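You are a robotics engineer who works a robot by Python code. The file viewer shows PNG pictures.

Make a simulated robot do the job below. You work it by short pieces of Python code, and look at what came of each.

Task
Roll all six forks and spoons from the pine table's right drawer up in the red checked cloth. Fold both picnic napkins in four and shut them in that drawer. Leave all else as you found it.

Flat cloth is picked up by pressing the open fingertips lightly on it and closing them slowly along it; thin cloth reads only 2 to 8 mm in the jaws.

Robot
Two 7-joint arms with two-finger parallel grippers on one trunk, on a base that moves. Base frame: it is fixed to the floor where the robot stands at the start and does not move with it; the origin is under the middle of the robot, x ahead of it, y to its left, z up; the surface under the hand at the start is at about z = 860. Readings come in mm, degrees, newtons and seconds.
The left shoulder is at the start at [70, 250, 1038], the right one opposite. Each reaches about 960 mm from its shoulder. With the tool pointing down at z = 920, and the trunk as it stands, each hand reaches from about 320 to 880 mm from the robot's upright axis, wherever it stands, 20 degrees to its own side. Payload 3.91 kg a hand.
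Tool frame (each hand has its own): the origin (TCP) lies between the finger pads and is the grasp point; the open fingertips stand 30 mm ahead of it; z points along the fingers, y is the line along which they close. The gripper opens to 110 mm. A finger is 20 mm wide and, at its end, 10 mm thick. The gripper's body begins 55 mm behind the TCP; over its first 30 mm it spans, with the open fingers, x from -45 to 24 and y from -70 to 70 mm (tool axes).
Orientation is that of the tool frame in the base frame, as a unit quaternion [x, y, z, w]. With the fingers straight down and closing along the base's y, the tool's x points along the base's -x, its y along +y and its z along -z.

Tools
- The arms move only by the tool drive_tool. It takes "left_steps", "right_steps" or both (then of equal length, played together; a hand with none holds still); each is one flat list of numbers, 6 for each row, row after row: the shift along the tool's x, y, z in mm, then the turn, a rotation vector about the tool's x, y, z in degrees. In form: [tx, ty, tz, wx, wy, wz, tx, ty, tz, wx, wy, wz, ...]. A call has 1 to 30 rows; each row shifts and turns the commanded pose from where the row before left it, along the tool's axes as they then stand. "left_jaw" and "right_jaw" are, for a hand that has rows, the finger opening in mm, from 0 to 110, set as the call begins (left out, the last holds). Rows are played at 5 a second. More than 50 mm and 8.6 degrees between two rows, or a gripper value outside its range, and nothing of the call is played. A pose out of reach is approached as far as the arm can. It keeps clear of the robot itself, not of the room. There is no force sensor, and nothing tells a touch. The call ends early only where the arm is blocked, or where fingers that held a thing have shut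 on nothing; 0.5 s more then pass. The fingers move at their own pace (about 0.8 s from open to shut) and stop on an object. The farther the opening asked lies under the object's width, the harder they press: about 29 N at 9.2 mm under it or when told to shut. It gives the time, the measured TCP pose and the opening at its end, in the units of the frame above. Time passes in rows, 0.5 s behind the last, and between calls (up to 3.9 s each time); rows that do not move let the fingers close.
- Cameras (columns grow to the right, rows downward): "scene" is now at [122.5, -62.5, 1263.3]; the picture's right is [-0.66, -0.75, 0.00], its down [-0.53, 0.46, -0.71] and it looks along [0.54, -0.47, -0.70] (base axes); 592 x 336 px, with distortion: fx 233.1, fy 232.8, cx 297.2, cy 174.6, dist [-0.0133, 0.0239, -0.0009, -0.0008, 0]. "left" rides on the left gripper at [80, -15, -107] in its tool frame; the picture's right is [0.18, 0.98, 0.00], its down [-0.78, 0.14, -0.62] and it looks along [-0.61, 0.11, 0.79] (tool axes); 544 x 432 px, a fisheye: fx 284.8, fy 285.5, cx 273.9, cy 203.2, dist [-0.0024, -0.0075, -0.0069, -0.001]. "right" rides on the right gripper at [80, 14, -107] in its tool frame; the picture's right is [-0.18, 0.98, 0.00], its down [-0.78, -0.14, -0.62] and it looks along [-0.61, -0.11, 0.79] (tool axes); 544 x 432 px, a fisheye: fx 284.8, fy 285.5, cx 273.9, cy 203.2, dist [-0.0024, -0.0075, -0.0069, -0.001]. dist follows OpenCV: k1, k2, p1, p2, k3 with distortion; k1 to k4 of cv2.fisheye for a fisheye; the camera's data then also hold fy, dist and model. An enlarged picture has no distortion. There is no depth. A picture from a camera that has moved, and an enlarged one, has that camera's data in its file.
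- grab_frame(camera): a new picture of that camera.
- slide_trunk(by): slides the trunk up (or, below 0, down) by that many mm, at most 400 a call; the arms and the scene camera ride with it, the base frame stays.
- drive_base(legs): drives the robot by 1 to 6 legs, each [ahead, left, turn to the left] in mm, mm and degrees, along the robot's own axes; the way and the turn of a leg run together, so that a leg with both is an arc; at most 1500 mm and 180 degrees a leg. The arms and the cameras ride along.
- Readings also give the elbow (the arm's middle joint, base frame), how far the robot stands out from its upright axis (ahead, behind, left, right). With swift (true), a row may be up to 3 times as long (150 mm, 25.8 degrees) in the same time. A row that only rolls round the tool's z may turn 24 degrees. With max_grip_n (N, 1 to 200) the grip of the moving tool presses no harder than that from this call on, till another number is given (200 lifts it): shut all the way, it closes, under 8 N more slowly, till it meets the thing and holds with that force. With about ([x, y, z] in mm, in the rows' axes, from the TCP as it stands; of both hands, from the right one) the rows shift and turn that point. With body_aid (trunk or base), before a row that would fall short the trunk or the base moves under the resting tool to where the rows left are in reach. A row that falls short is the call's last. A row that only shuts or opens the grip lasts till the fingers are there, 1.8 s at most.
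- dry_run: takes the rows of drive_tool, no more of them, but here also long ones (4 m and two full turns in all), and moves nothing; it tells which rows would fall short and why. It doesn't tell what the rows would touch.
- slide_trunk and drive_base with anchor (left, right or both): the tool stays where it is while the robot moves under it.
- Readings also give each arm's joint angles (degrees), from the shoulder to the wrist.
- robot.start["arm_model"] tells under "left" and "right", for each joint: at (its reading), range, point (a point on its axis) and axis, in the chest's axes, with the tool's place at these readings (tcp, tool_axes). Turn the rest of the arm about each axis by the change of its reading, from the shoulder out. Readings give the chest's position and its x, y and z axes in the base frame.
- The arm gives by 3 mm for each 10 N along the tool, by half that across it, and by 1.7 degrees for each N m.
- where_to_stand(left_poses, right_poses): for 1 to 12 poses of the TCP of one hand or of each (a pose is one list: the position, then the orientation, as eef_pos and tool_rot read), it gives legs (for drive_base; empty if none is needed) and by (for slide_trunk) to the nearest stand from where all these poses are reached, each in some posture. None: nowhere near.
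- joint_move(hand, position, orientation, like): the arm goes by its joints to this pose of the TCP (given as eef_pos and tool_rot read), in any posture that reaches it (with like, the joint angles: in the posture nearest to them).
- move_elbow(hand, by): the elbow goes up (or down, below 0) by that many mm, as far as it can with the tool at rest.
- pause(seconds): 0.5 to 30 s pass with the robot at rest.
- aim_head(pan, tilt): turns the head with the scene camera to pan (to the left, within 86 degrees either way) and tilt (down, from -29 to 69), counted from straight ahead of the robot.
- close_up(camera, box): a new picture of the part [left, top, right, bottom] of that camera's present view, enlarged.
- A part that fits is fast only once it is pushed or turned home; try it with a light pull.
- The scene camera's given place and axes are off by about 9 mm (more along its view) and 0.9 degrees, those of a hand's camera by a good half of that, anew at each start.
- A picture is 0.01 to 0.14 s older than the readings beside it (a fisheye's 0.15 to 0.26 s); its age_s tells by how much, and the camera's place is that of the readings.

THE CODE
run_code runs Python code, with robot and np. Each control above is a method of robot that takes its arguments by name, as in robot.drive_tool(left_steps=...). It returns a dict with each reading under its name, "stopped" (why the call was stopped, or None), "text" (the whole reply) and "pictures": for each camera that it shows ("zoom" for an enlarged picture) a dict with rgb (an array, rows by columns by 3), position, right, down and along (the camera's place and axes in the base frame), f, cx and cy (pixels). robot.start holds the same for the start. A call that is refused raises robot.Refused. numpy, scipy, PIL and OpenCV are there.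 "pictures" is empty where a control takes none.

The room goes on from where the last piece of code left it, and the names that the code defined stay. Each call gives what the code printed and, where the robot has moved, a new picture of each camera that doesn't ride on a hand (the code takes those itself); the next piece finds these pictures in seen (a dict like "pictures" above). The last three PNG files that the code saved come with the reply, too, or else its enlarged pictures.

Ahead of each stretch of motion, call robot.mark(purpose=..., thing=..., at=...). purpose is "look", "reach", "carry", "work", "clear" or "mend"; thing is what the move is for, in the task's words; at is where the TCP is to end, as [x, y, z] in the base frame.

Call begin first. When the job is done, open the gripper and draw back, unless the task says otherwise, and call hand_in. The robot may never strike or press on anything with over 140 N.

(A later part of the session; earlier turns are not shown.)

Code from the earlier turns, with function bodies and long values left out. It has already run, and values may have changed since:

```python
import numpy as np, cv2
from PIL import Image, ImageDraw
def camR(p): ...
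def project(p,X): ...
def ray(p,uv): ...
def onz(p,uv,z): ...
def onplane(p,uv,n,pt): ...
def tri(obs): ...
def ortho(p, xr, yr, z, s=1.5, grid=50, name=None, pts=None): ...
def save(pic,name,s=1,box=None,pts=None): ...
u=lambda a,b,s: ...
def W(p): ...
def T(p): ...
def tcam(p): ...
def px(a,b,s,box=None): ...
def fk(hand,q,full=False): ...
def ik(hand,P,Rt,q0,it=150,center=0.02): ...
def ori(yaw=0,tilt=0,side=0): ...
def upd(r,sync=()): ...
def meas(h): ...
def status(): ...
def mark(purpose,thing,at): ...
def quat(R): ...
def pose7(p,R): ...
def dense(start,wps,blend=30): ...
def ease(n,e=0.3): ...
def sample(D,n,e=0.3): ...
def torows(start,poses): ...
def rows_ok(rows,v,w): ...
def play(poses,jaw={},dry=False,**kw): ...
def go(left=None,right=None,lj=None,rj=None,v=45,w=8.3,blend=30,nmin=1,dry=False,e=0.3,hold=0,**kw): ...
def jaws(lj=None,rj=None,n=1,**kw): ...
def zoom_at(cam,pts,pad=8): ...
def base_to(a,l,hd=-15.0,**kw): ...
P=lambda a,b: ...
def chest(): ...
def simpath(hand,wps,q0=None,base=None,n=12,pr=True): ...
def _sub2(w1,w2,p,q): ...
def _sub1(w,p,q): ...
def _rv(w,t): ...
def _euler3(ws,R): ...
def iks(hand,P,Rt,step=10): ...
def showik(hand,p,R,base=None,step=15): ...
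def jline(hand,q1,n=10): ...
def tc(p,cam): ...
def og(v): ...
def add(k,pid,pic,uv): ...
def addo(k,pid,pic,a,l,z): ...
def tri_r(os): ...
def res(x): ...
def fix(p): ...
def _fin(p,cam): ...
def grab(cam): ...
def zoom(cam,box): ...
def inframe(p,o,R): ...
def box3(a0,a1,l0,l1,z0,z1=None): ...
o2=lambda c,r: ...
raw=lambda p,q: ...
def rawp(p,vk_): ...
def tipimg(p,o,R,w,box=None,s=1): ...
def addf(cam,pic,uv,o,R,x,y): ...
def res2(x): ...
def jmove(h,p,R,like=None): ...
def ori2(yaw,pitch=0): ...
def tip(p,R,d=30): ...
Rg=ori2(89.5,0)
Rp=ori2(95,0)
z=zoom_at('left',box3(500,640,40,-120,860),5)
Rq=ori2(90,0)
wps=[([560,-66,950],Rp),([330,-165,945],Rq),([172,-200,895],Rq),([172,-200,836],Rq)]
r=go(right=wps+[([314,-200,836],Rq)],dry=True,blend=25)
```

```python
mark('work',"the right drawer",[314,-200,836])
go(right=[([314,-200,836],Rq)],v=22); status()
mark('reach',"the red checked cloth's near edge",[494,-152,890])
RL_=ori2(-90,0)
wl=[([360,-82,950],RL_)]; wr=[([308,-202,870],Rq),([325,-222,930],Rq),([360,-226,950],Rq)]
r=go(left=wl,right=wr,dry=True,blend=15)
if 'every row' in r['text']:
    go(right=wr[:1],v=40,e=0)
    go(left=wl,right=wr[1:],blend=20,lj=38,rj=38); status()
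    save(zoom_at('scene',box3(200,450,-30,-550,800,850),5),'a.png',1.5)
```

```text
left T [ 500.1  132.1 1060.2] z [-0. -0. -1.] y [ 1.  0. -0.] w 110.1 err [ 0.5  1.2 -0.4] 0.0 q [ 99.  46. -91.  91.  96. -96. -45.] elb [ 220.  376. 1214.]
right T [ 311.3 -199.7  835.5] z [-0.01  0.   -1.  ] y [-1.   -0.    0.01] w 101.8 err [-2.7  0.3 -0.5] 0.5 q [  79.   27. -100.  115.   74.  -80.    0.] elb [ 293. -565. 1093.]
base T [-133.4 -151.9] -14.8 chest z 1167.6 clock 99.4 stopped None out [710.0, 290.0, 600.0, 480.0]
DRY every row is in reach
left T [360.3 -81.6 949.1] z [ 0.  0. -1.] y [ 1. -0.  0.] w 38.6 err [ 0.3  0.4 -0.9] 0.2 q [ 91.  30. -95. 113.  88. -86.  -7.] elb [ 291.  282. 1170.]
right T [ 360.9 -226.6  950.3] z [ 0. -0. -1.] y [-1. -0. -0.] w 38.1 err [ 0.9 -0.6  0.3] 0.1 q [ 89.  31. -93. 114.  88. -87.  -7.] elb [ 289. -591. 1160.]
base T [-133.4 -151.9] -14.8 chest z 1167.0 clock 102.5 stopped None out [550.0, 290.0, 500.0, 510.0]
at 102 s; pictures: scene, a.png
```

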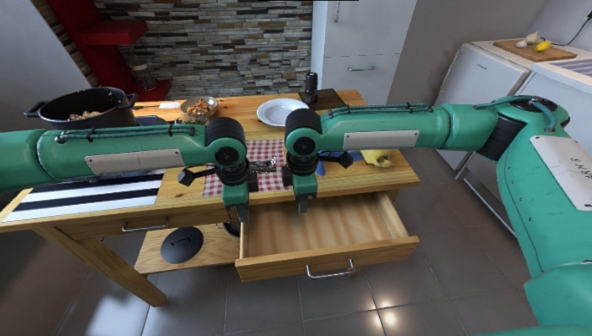

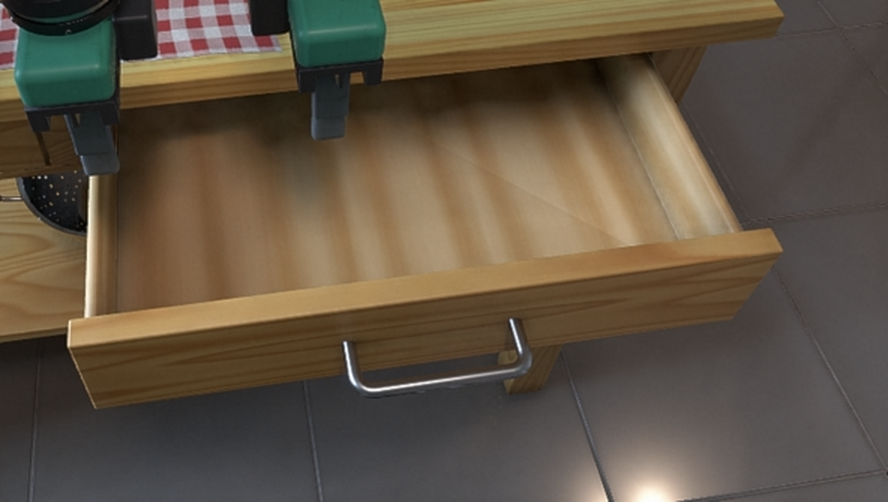

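```python
r=base_to(-3,-79); status()
zl=zoom_at('left',box3(455,610,55,-90,860),3); zr=zoom_at('right',box3(455,610,-70,-215,860),3)
a=ortho(zl,(430,650),(-120,70),860.5,3,grid=20); b=ortho(zr,(430,650),(-230,-40),860.5,3,grid=20)
Image.fromarray(np.hstack([a,b])).save('a.png')
save(zoom_at('scene',box3(440,740,80,-240,860,930),5),'b.png',2)
```

```text
left T [490.5 -12.  949.6] z [ 0.  0. -1.] y [ 1. -0.  0.] w 38.6 err [0. 0. 0.] 0.0 q [ 91.  30. -95. 113.  88. -86.  -7.] elb [ 422.  352. 1170.]
right T [ 490.3 -156.7  950.2] z [ 0.  0. -1.] y [-1.  0. -0.] w 38.1 err [0. 0. 0.] 0.0 q [ 89.  31. -93. 114.  88. -87.  -7.] elb [ 417. -521. 1160.]
base T [ -2.9 -79.2] -15.4 chest z 1166.9 clock 104.5 stopped None out [550.0, 290.0, 500.0, 510.0]
at 105 s; pictures: scene, a.png, b.png
```

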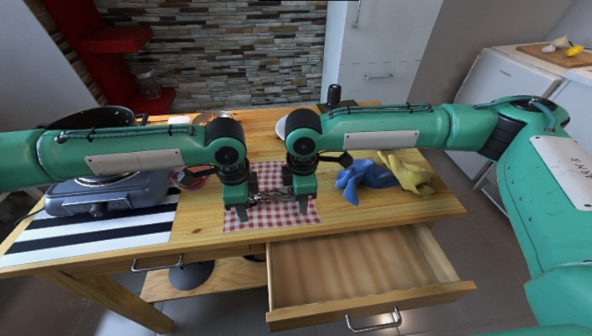

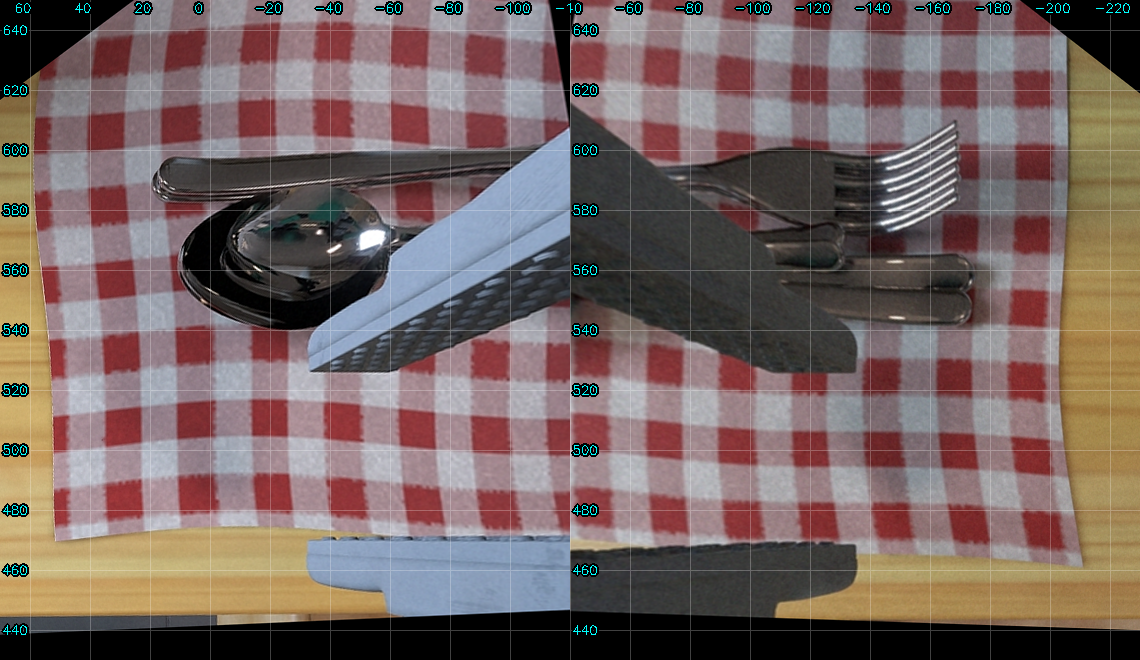

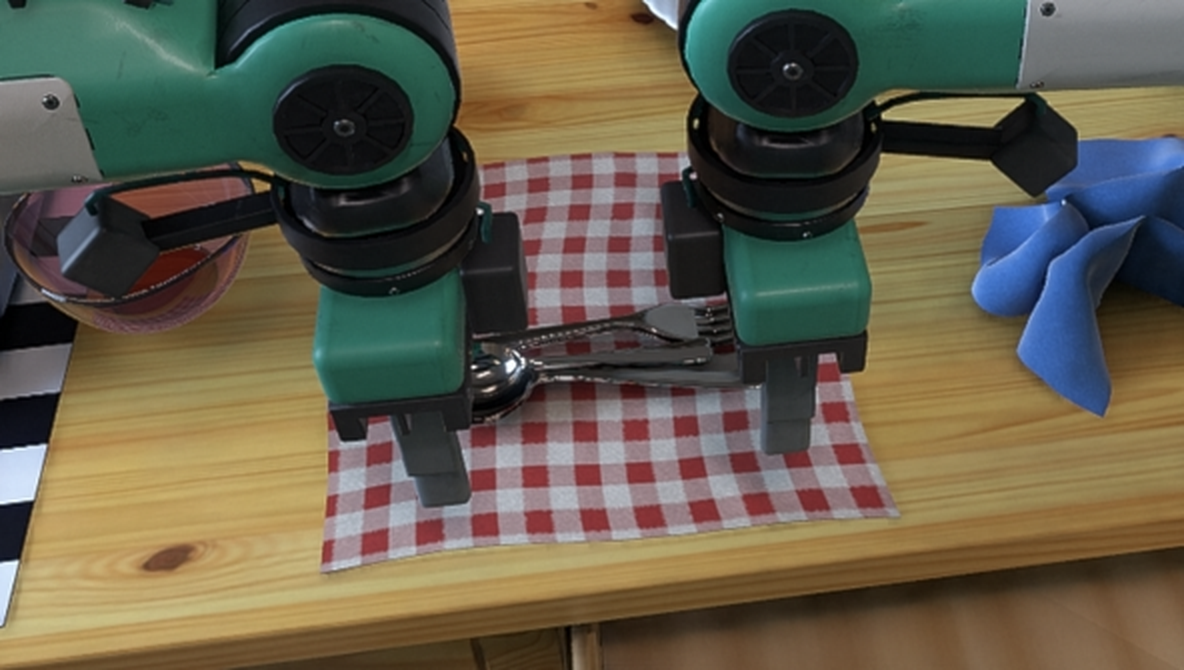

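```python
RR_=ori2(90,0)
go(left=[([500,-3,905],RL_),([500,-3,889],RL_)],right=[([491,-155,905],RR_),([491,-155,889],RR_)],v=16,blend=8); status()
save(zoom_at('scene',box3(450,560,70,-220,860,900),5),'b.png',2)
zl=zoom_at('left',box3(455,540,30,-40,860),3); zr=zoom_at('right',box3(450,535,-120,-190,860),3)
Image.fromarray(np.hstack([zl['rgb'],zr['rgb']])).save('a.png')
```

```text
left T [500.4  -3.1 892.6] z [-0. -0. -1.] y [ 1. -0. -0.] w 37.4 err [ 0.4 -0.1  3.6] 0.2 q [ 86.  31. -98. 111.  83. -82.  -9.] elb [ 419.  356. 1138.]
right T [ 490.7 -155.2  889.6] z [ 0.  0. -1.] y [-1.  0. -0.] w 38.1 err [-0.3 -0.2  0.6] 0.3 q [ 84.  30. -96. 112.  81. -84.  -8.] elb [ 417. -517. 1125.]
base T [ -3.  -79.4] -15.4 chest z 1167.0 clock 106.4 stopped None out [560.0, 290.0, 510.0, 500.0]
at 106 s; pictures: scene, b.png, a.png
```

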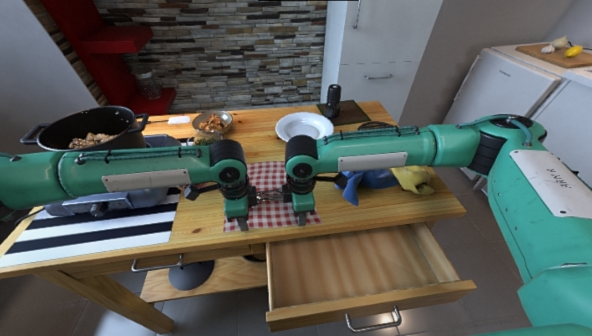

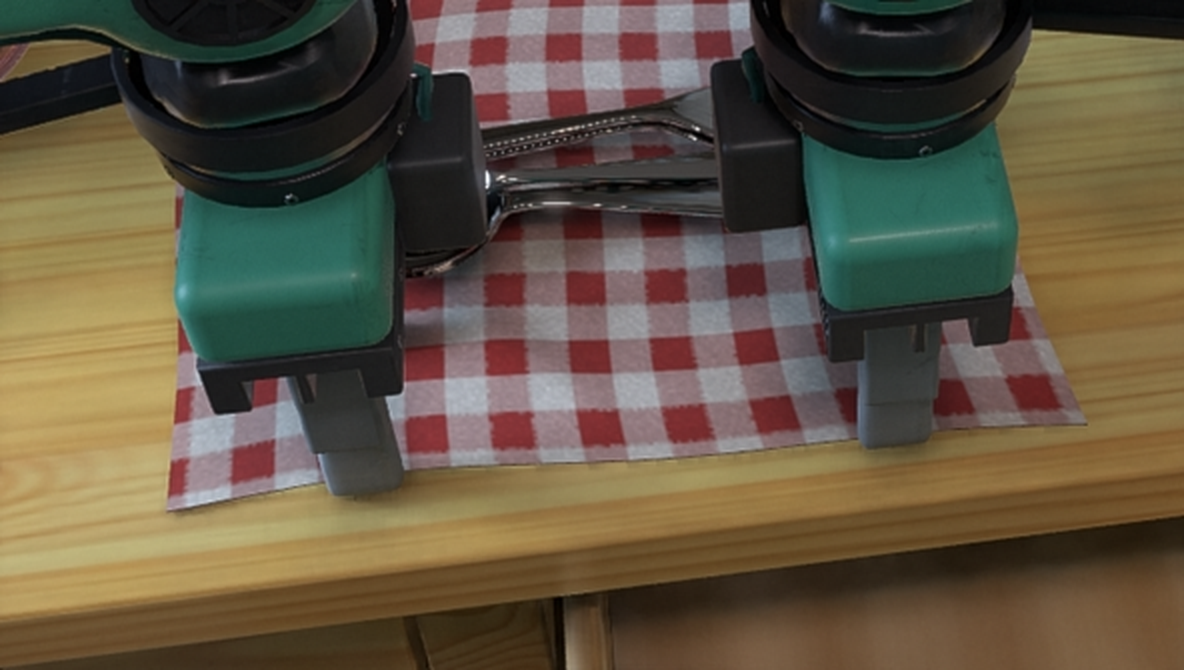

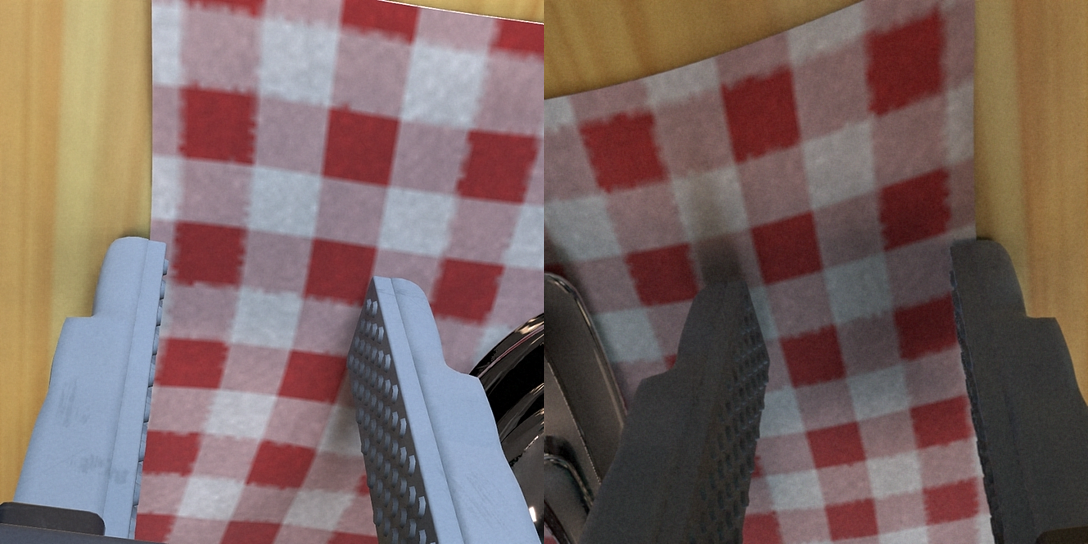

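```python
go(left=[([500,-3,890.5],RL_)],right=[([491,-155,887.3],RR_)]); status()
mark('work',"the red checked cloth's near edge",[491,-155,888])
jaws(lj=0,rj=0,max_grip_n=7); status()
save(zoom_at('scene',box3(450,560,70,-220,860,900),5),'b.png',2)
zl=zoom_at('left',box3(455,560,40,-40,860),3); zr=zoom_at('right',box3(450,555,-120,-200,860),3)
Image.fromarray(np.hstack([zl['rgb'],zr['rgb']])).save('a.png')
```

```text
left T [500.4  -3.1 892.6] z [-0. -0. -1.] y [ 1. -0. -0.] w 37.4 err [ 0.4 -0.1  2.1] 0.2 q [ 86.  31. -98. 111.  83. -82.  -9.] elb [ 419.  356. 1138.]
right T [ 490.6 -155.1  889.5] z [ 0.  0. -1.] y [-1.  0. -0.] w 37.9 err [-0.4 -0.1  2.2] 0.3 q [ 84.  30. -96. 112.  81. -84.  -8.] elb [ 417. -517. 1125.]
base T [ -3.  -79.4] -15.4 chest z 1167.0 clock 106.7 stopped None out [560.0, 290.0, 500.0, 500.0]
left T [500.1  -3.4 892.6] z [-0. -0. -1.] y [ 1. -0. -0.] w 7.7 err [ 0.1 -0.4  2.1] 0.3 q [ 86.  31. -98. 111.  83. -82.  -9.] elb [ 419.  356. 1137.]
right T [ 490.9 -154.6  889.4] z [-0.  0. -1.] y [-1. -0.  0.] w 2.2 err [-0.1  0.4  2.1] 0.2 q [ 83.  30. -96. 112.  81. -84.  -8.] elb [ 417. -516. 1125.]
base T [ -3.  -79.4] -15.4 chest z 1166.9 clock 109.3 stopped None out [560.0, 290.0, 510.0, 500.0]
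at 109 s; pictures: scene, b.png, a.png
```

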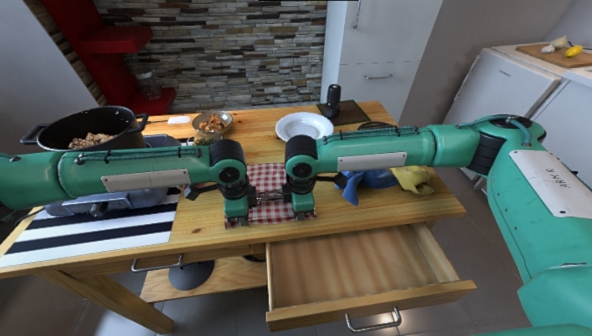

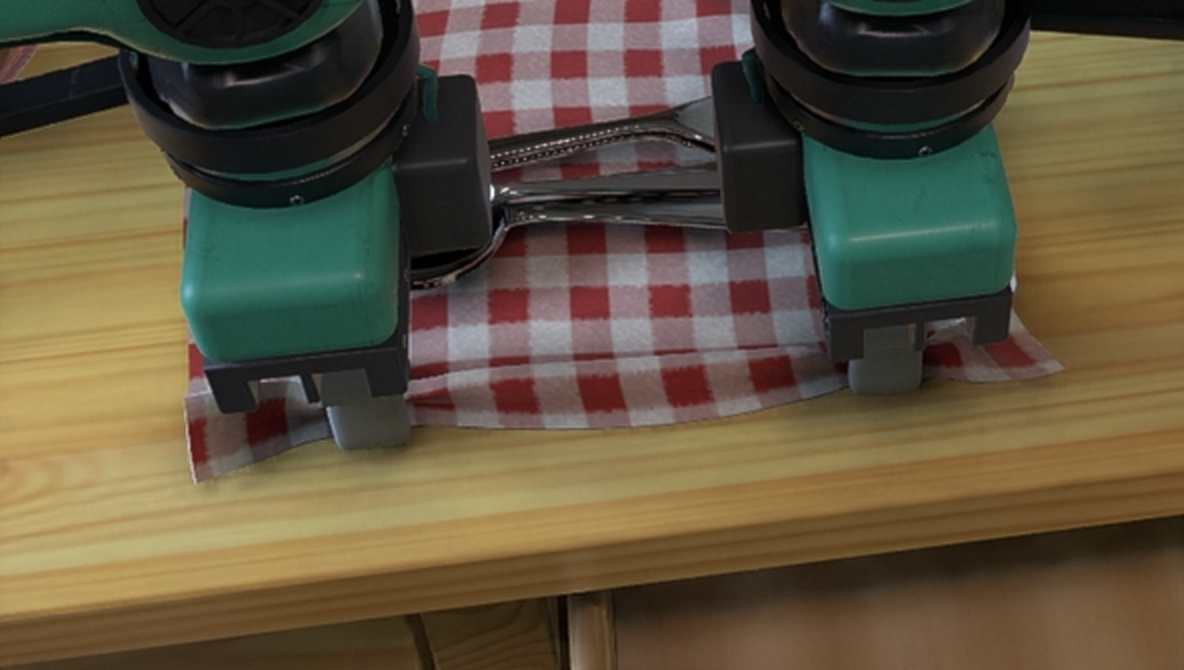

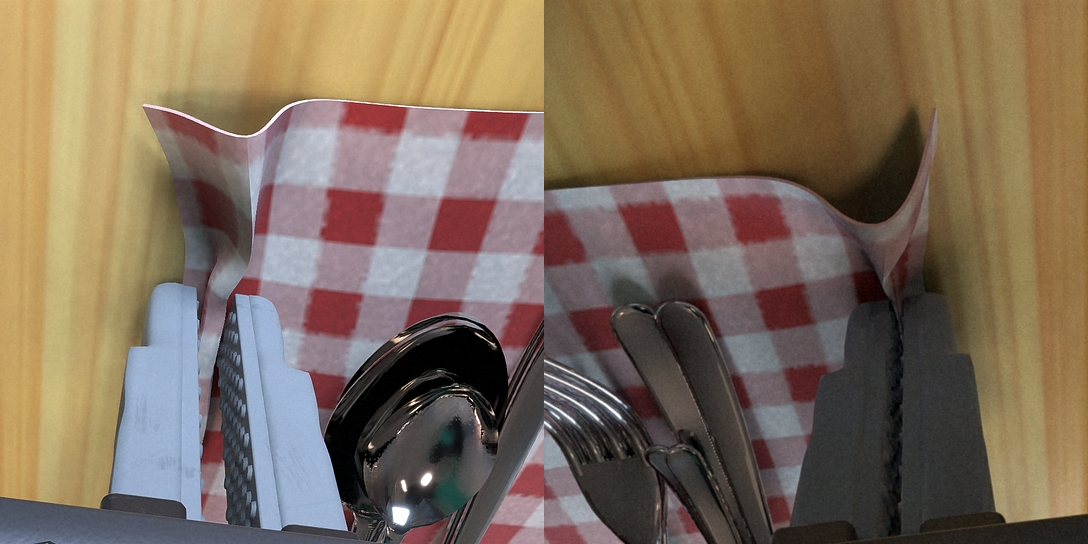

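```python
ZT=dict(left=862.6,right=859.5)   # told fingertip height when touching one layer of cloth
def two(seq,ll=-3,lr=-155,dl=(0,0),dr=(0,0)):
    wl=[tip([a+dl[0],ll,ZT['left']+h+dl[1]],ori(-90,t)) for a,h,t in seq]
    wr=[tip([a+dr[0],lr,ZT['right']+h+dr[1]],ori(90,t)) for a,h,t in seq]
    return dict(left=wl,right=wr)
def look3(a0=470,a1=660,name='a'):
    save(zoom_at('scene',box3(a0,a1,70,-220,860,915),5),name+'.png',2)
    zl=zoom_at('left',box3(a0+20,a1-10,55,-20,860,910),3); zr=zoom_at('right',box3(a0+20,a1-10,-135,-215,860,910),3)
    Image.fromarray(np.hstack([zl['rgb'],zr['rgb']])).resize((1400,700),Image.LANCZOS).save('h.png')
mark('work',"the red checked cloth",[545,-155,950])
jaws(lj=0,rj=0,max_grip_n=20); status()
w=two([(500,15,0),(515,42,-6),(540,58,-14)],dl=(3,0),dr=(-3,3))
go(**w,v=12,blend=12); status(); look3()
```

```text
left T [500.1  -3.4 892.6] z [-0. -0. -1.] y [ 1. -0. -0.] w 6.6 err [ 0.1 -0.4  2.1] 0.3 q [ 86.  31. -98. 111.  83. -82.  -9.] elb [ 419.  357. 1137.]
right T [ 490.9 -154.8  889.4] z [ 0.  0. -1.] y [-1. -0. -0.] w 1.9 err [-0.1  0.2  2.1] 0.2 q [ 83.  30. -96. 112.  81. -84.  -8.] elb [ 417. -517. 1124.]
base T [ -3.  -79.4] -15.4 chest z 1166.9 clock 109.9 stopped None out [560.0, 290.0, 510.0, 500.0]
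left T [550.5  -2.4 949.7] z [-0.24  0.   -0.97] y [ 0.97  0.   -0.24] w 6.6 err [ 0.2  0.6 -0. ] 0.2 q [ 89.  27. -93.  94. 101. -92. -22.] elb [ 432.  331. 1157.]
right T [ 543.9 -155.3  949.7] z [-0.24  0.   -0.97] y [-0.97 -0.    0.24] w 1.9 err [-0.3 -0.3  0.1] 0.1 q [ 87.  27. -90.  95. 100. -94. -21.] elb [ 431. -492. 1148.]
base T [ -3.  -79.4] -15.4 chest z 1166.3 clock 113.0 stopped None out [660.0, 290.0, 480.0, 480.0]
at 113 s; pictures: scene, a.png, h.png
```

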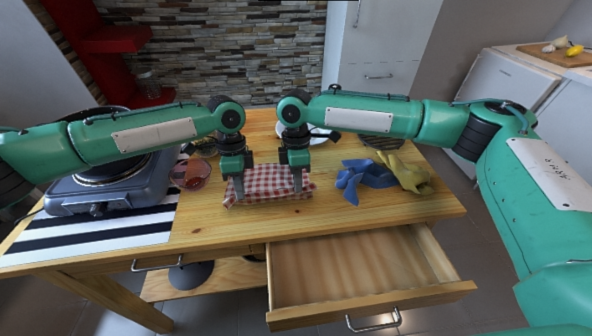

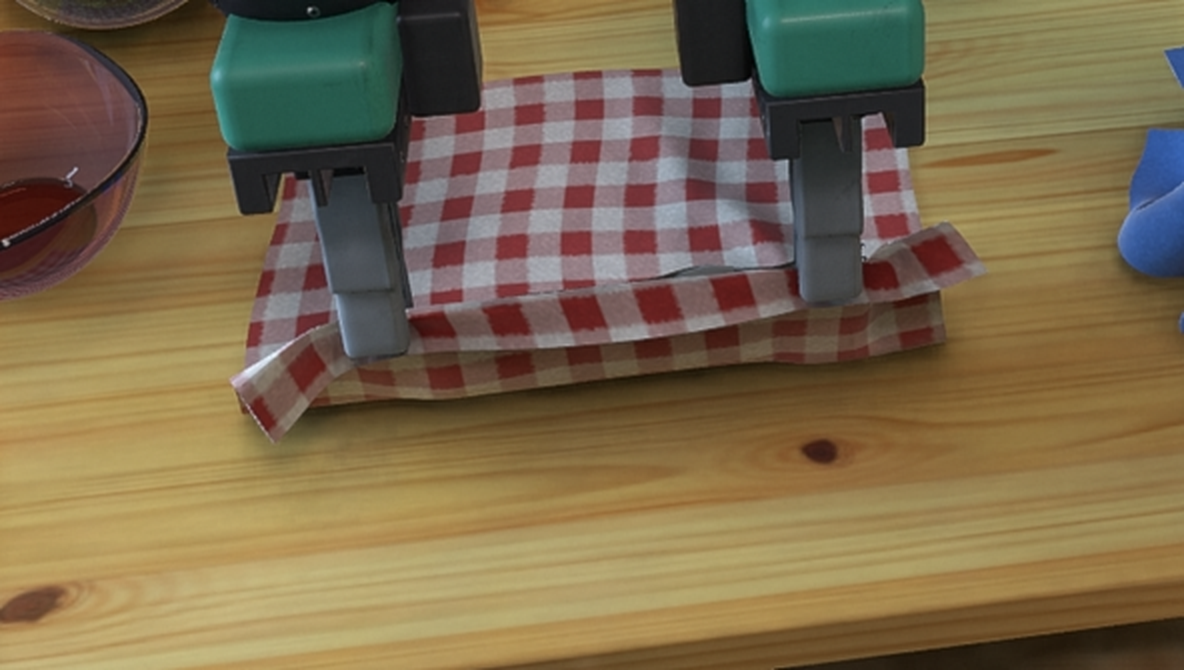

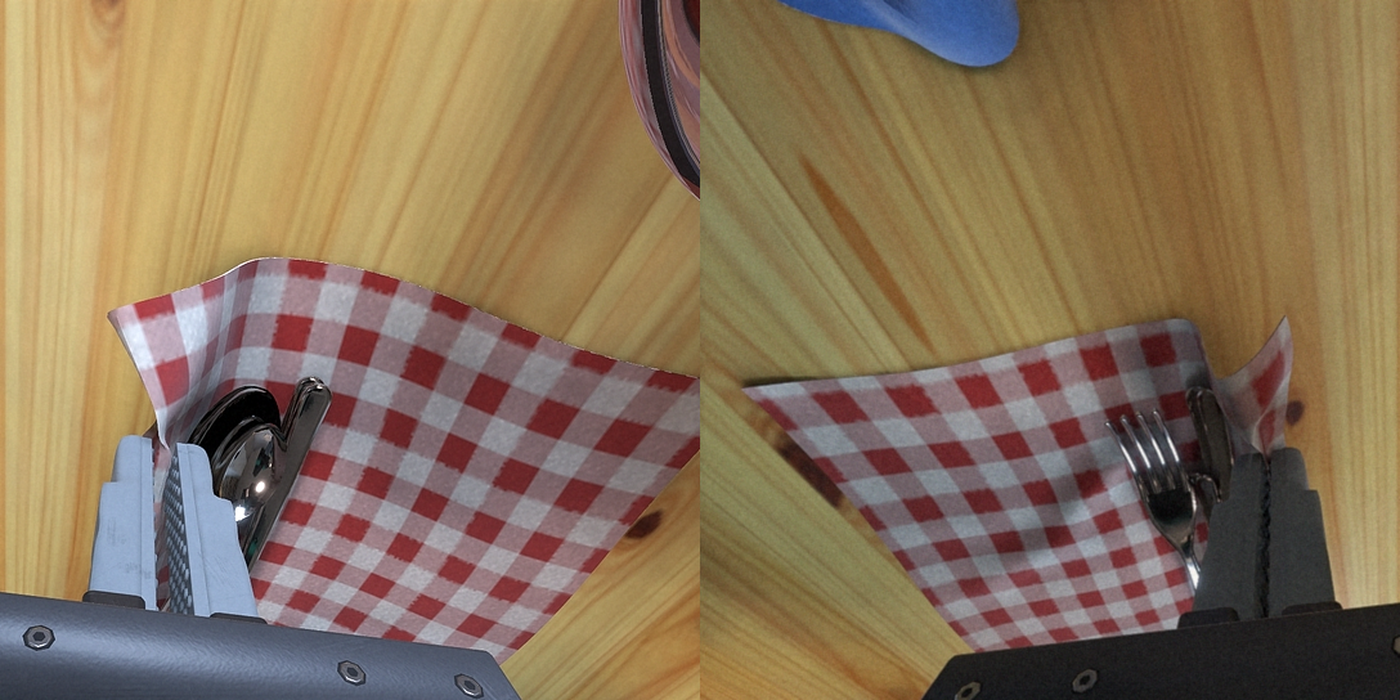

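```python
def orth2(a0=480,a1=700,z=862,name='a.png'):
    zl=zoom_at('left',box3(a0+20,a1-20,65,-60,860),3); zr=zoom_at('right',box3(a0+20,a1-20,-100,-225,860),3)
    Image.fromarray(np.hstack([ortho(zl,(a0,a1),(-90,80),z,3.5,grid=20),ortho(zr,(a0,a1),(-240,-70),z,3.5,grid=20)])).save(name); return zl,zr
zl,zr=orth2()
ortho(zoom_at('scene',box3(460,740,70,-220,860),5),(480,760),(-240,90),861,3,name='b.png',grid=20)
```

```text
at 113 s; pictures: a.png, b.png
```

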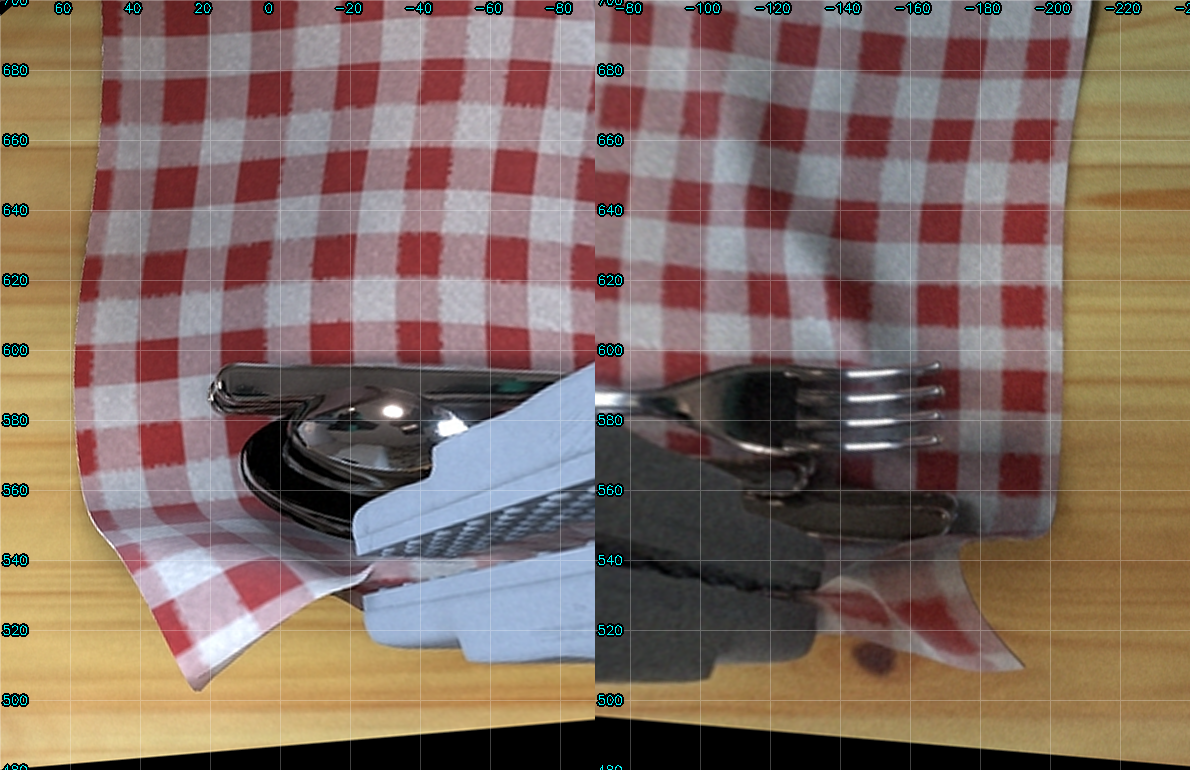

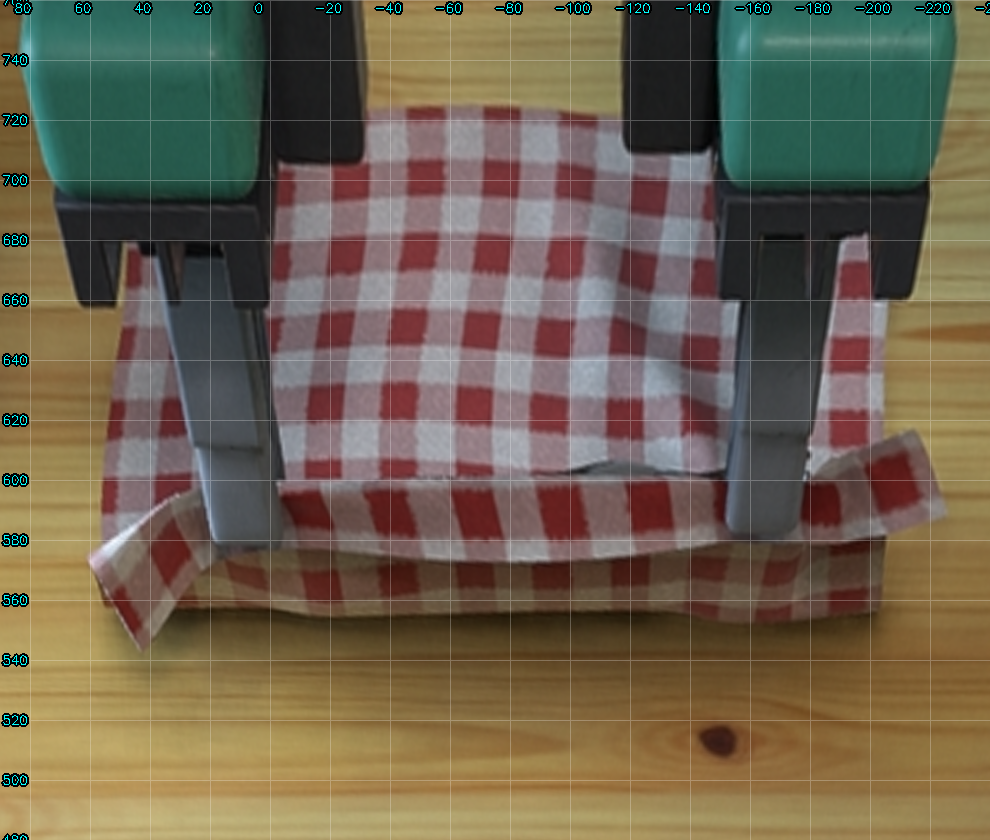

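```python
w=two([(560,73,-18),(585,72,-25)],dl=(2,0),dr=(-1,3))
go(**w,v=10,blend=10); status(); look3(500,680); zl,zr=orth2(500,720,name='b.png')
```

```text
left T [600.1  -2.4 960.9] z [-0.42  0.   -0.91] y [ 0.91 -0.   -0.42] w 6.6 err [ 0.4  0.6 -0.9] 0.3 q [  89.   20.  -92.   75.  110. -101.  -33.] elb [ 448.  289. 1156.]
right T [ 597.  -154.5  961. ] z [-0.42 -0.   -0.91] y [-0.91  0.    0.42] w 1.9 err [ 0.4  0.5 -0.7] 0.3 q [  88.   20.  -90.   76.  108. -102.  -32.] elb [ 446. -449. 1149.]
base T [ -3.  -79.4] -15.4 chest z 1165.9 clock 115.4 stopped None out [750.0, 290.0, 440.0, 440.0]
at 115 s; pictures: scene, a.png, h.png, b.png
```

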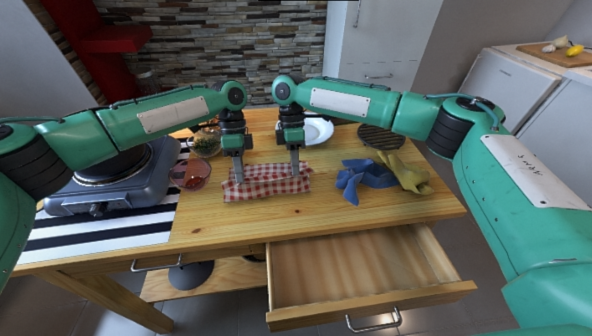

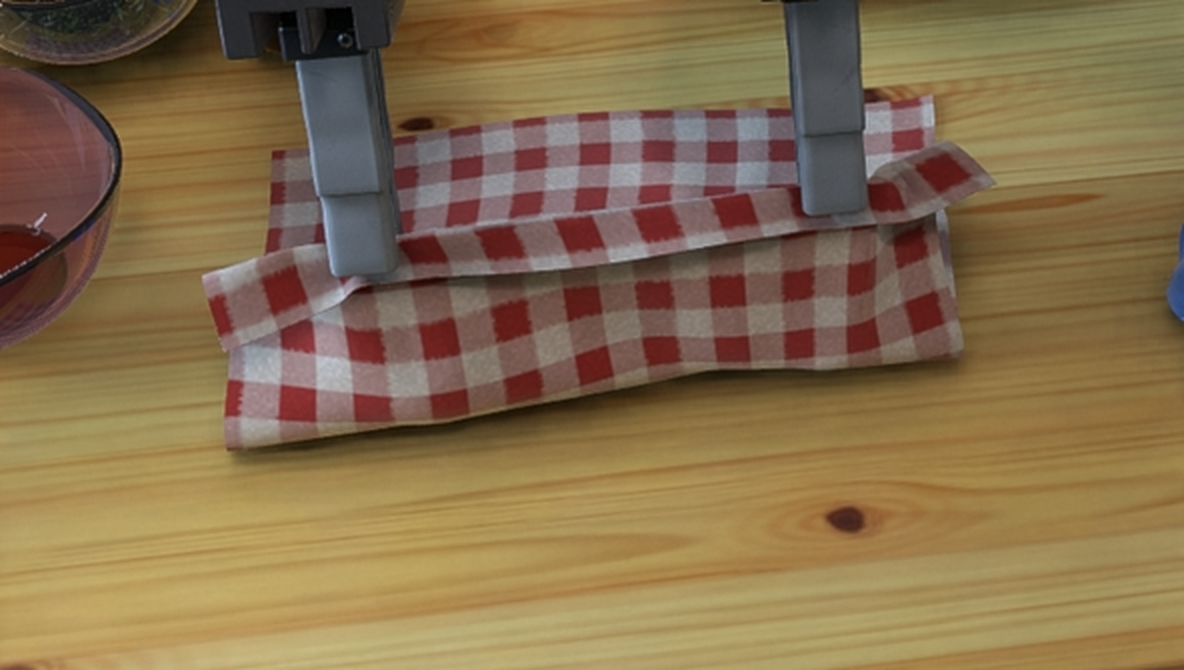

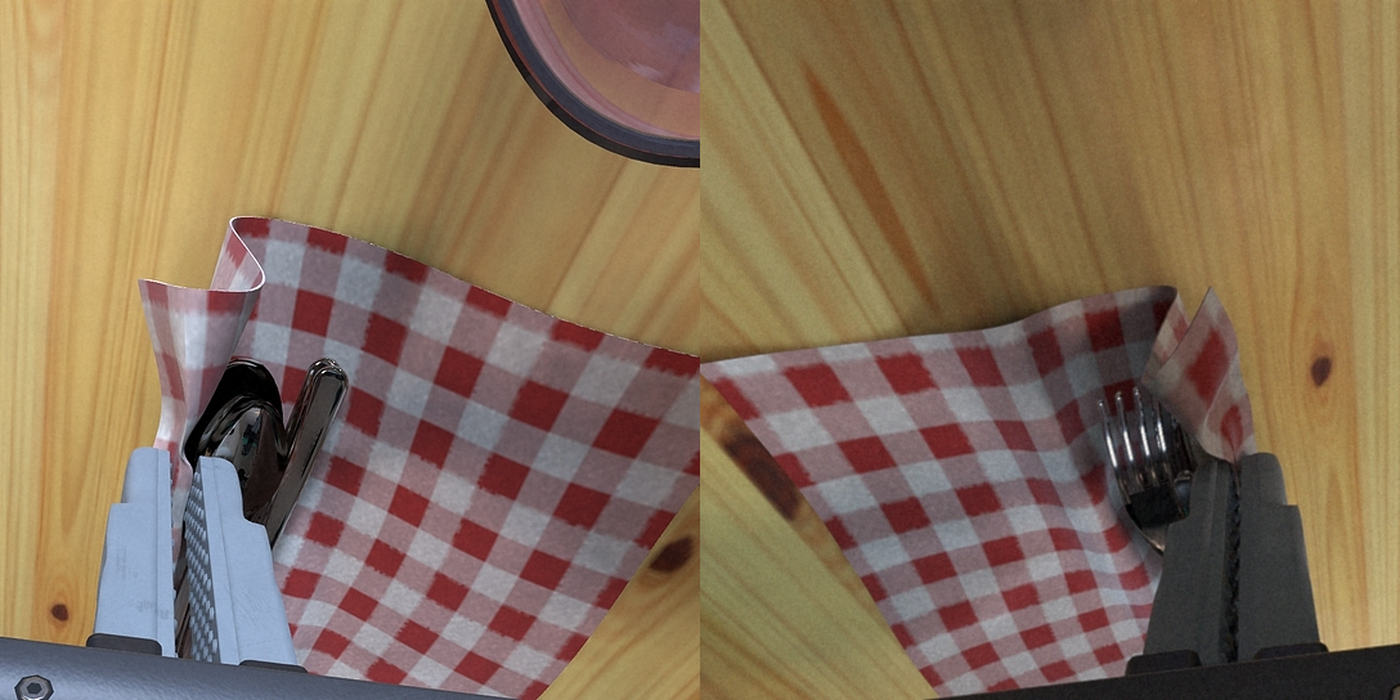

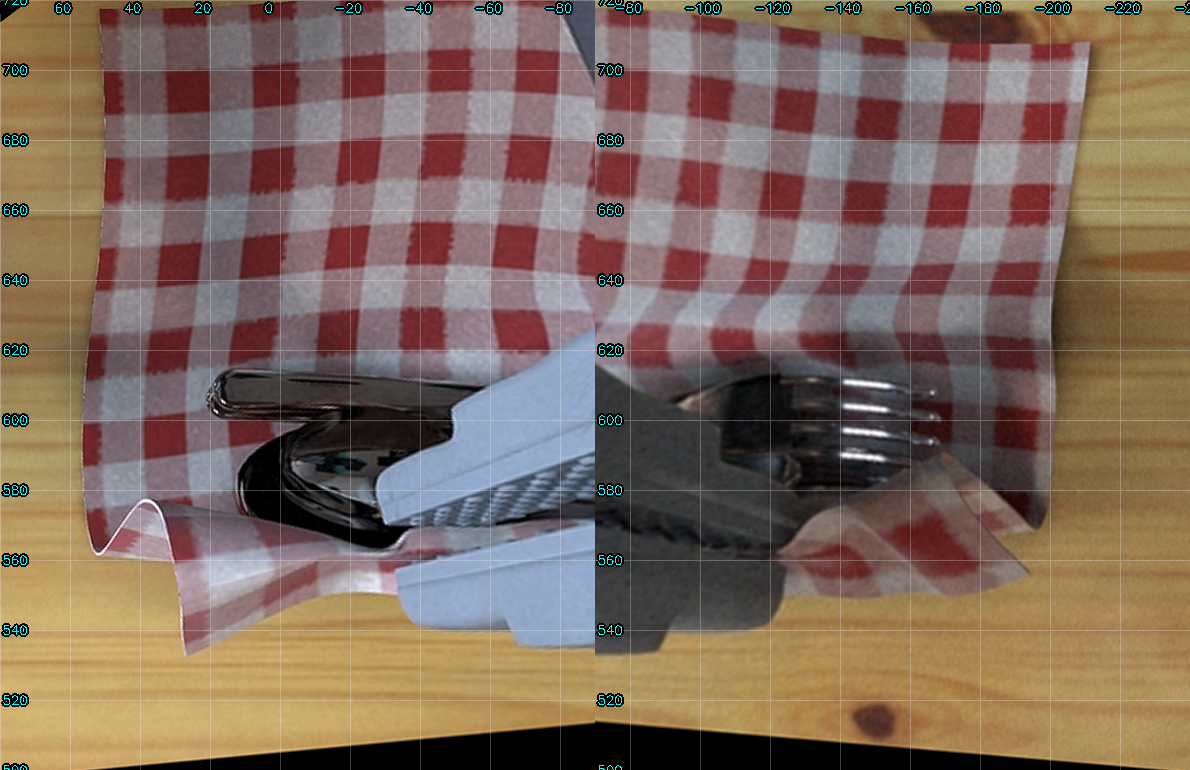

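```python
w=two([(604,58,-30),(619,38,-36),(623,24,-38)],dl=(2,0),dr=(-1,3))
r=go(**w,v=10,blend=8,dry=True)
if 'every row' in r['text']:
    go(**w,v=10,blend=8); status(); look3(520,700)
```

```text
DRY every row is in reach
left T [643.8  -2.8 909.6] z [-0.61  0.   -0.79] y [ 0.79  0.   -0.61] w 6.4 err [ 0.3  0.2 -0.6] 0.4 q [  83.   10.  -93.   49.  112. -111.  -47.] elb [ 460.  216. 1115.]
right T [ 640.8 -154.7  909.5] z [-0.62  0.   -0.79] y [-0.79  0.    0.62] w 1.9 err [ 0.3  0.3 -0.6] 0.2 q [  82.    9.  -91.   49.  111. -112.  -46.] elb [ 459. -375. 1110.]
base T [ -3.  -79.4] -15.4 chest z 1165.7 clock 118.5 stopped None out [830.0, 290.0, 370.0, 370.0]
at 119 s; pictures: scene, a.png, h.png
```

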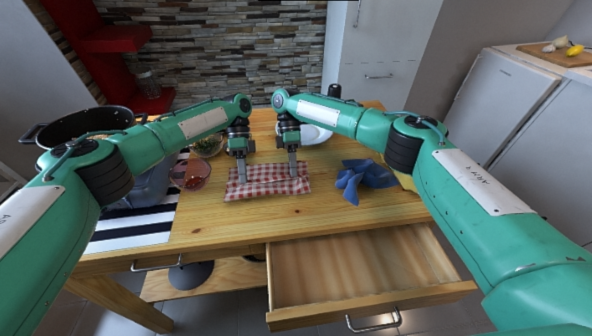

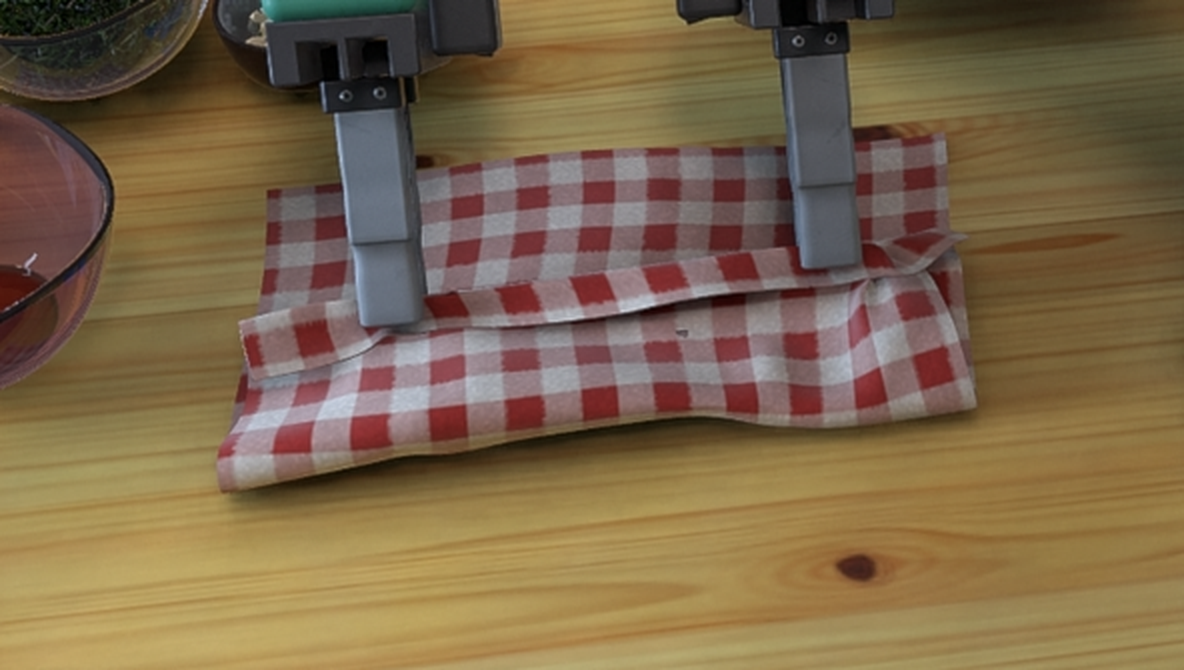

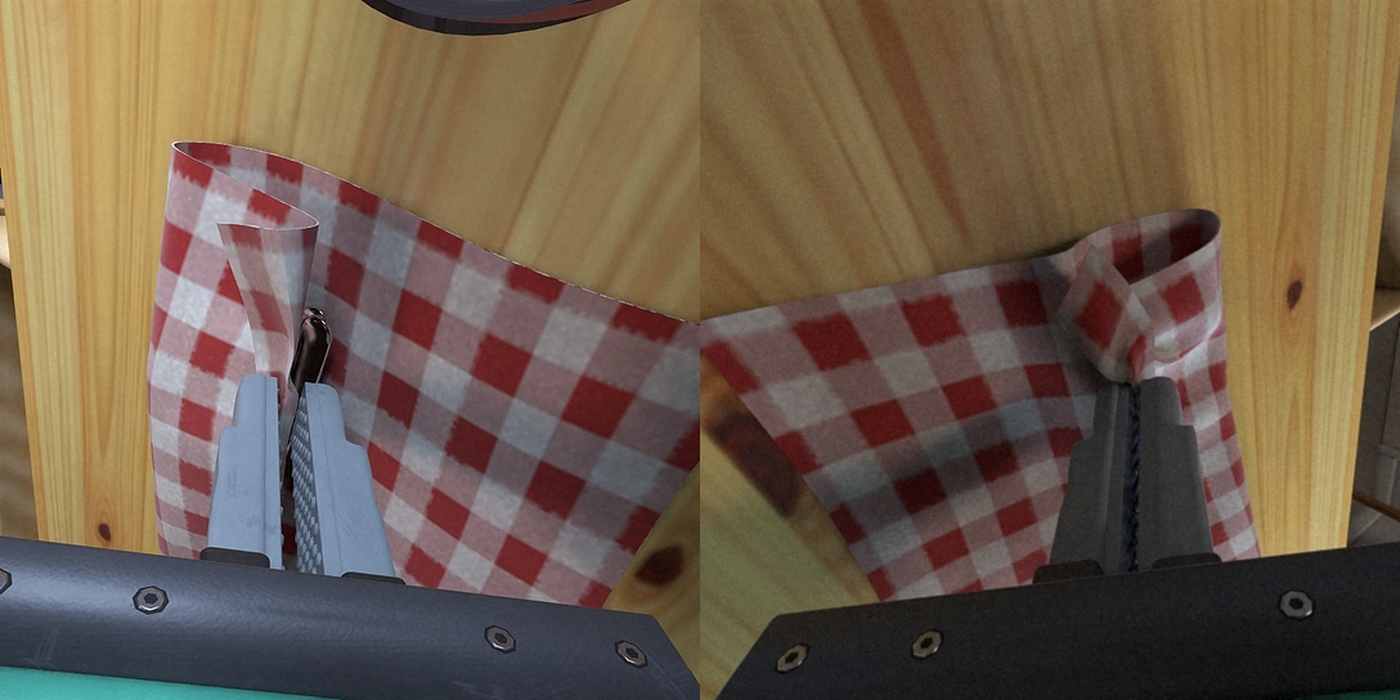

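```python
zl,zr=orth2(530,740,z=866,name='b.png')
zs=zoom_at('scene',box3(540,740,70,-220,860),5); ortho(zs,(520,760),(-240,90),872,3,name='a.png',grid=20)
save(zoom_at('scene',box3(570,640,-60,-215,860,900),3),'c.png',2)
```

```text
at 119 s; pictures: b.png, a.png, c.png
```

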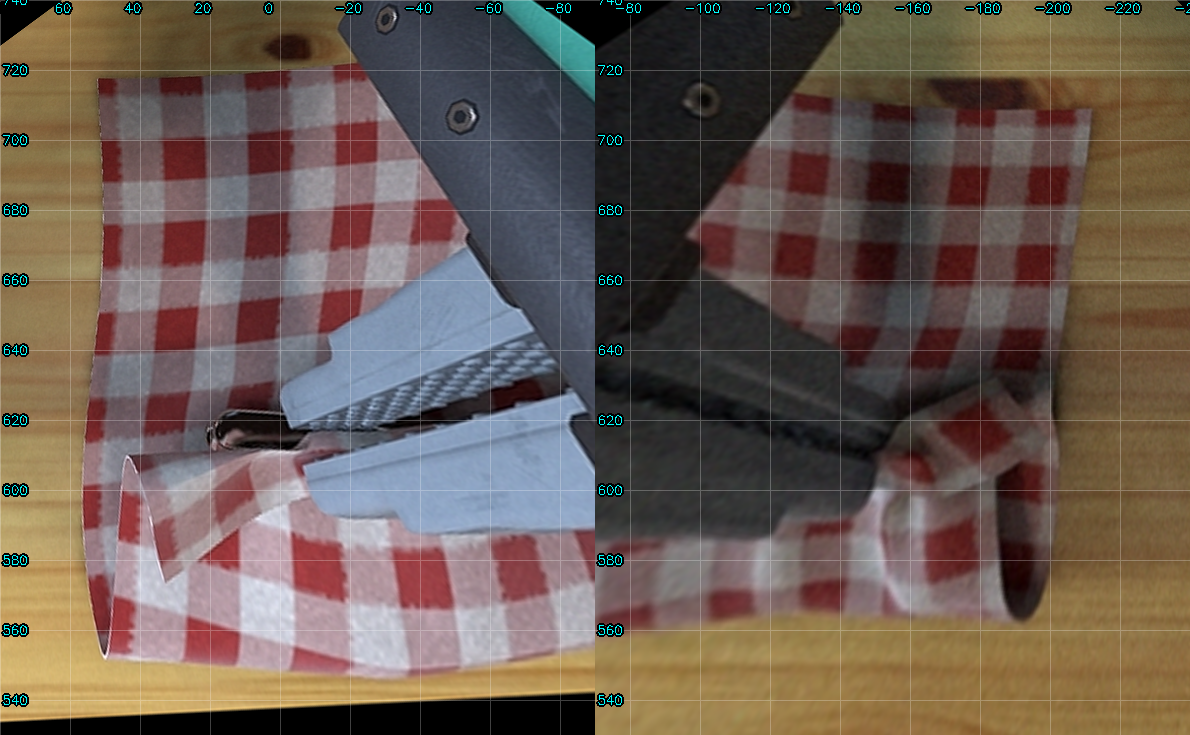

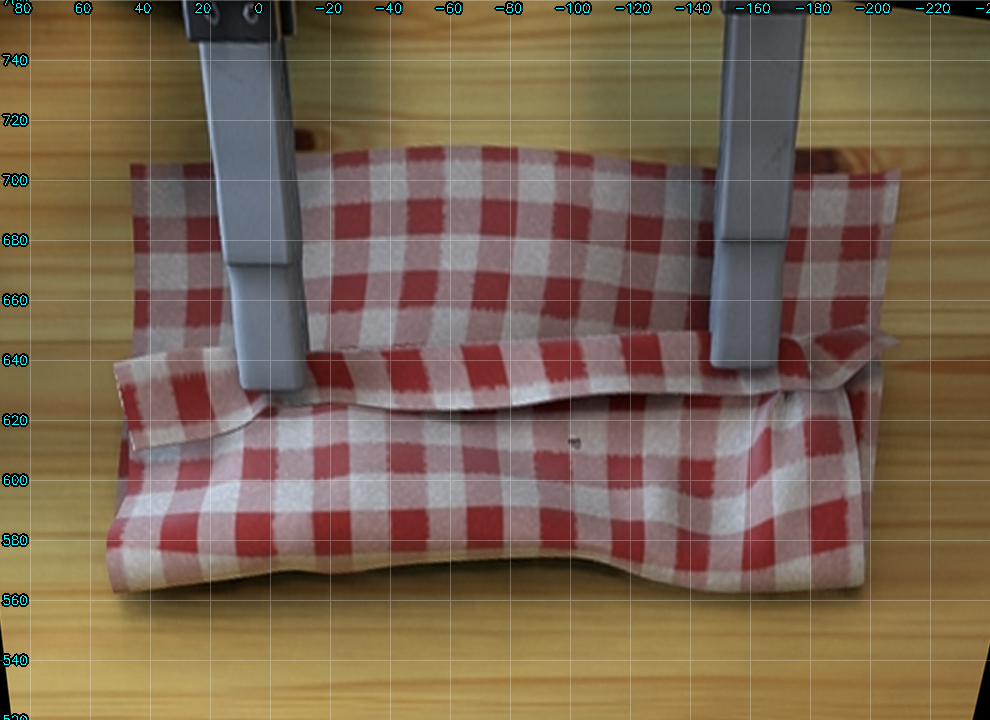

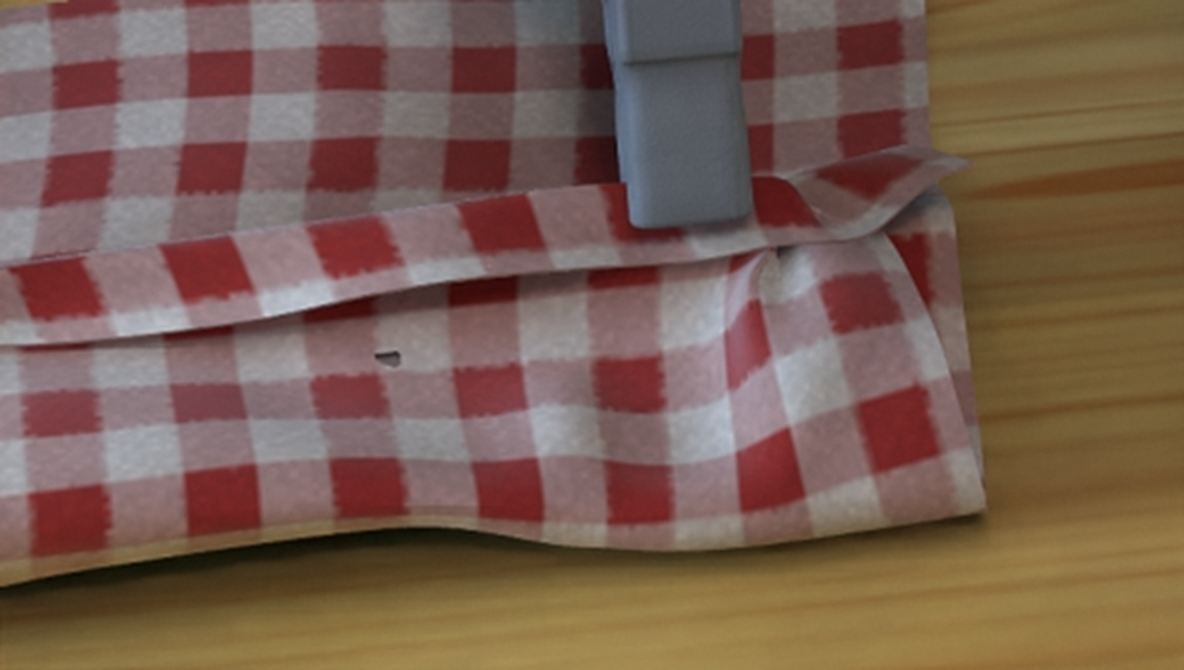

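```python
w=two([(629,16,-38),(628,9,-38)],dl=(2,0),dr=(0,2))
go(**w,v=6,blend=4); status(); look3(540,700)
```

```text
left T [649.1  -2.7 896.1] z [-0.61  0.   -0.79] y [ 0.79  0.   -0.61] w 6.4 err [0.6 0.3 0.9] 0.3 q [  82.    8.  -93.   46.  111. -111.  -49.] elb [ 460.  206. 1108.]
right T [ 646.4 -154.   893.7] z [-0.62  0.   -0.79] y [-0.79  0.    0.62] w 1.9 err [-0.1  1.  -0.4] 0.2 q [  81.    8.  -92.   46.  110. -111.  -49.] elb [ 458. -365. 1102.]
base T [ -3.  -79.4] -15.4 chest z 1165.8 clock 119.9 stopped None out [840.0, 290.0, 360.0, 360.0]
at 120 s; pictures: scene, a.png, h.png
```

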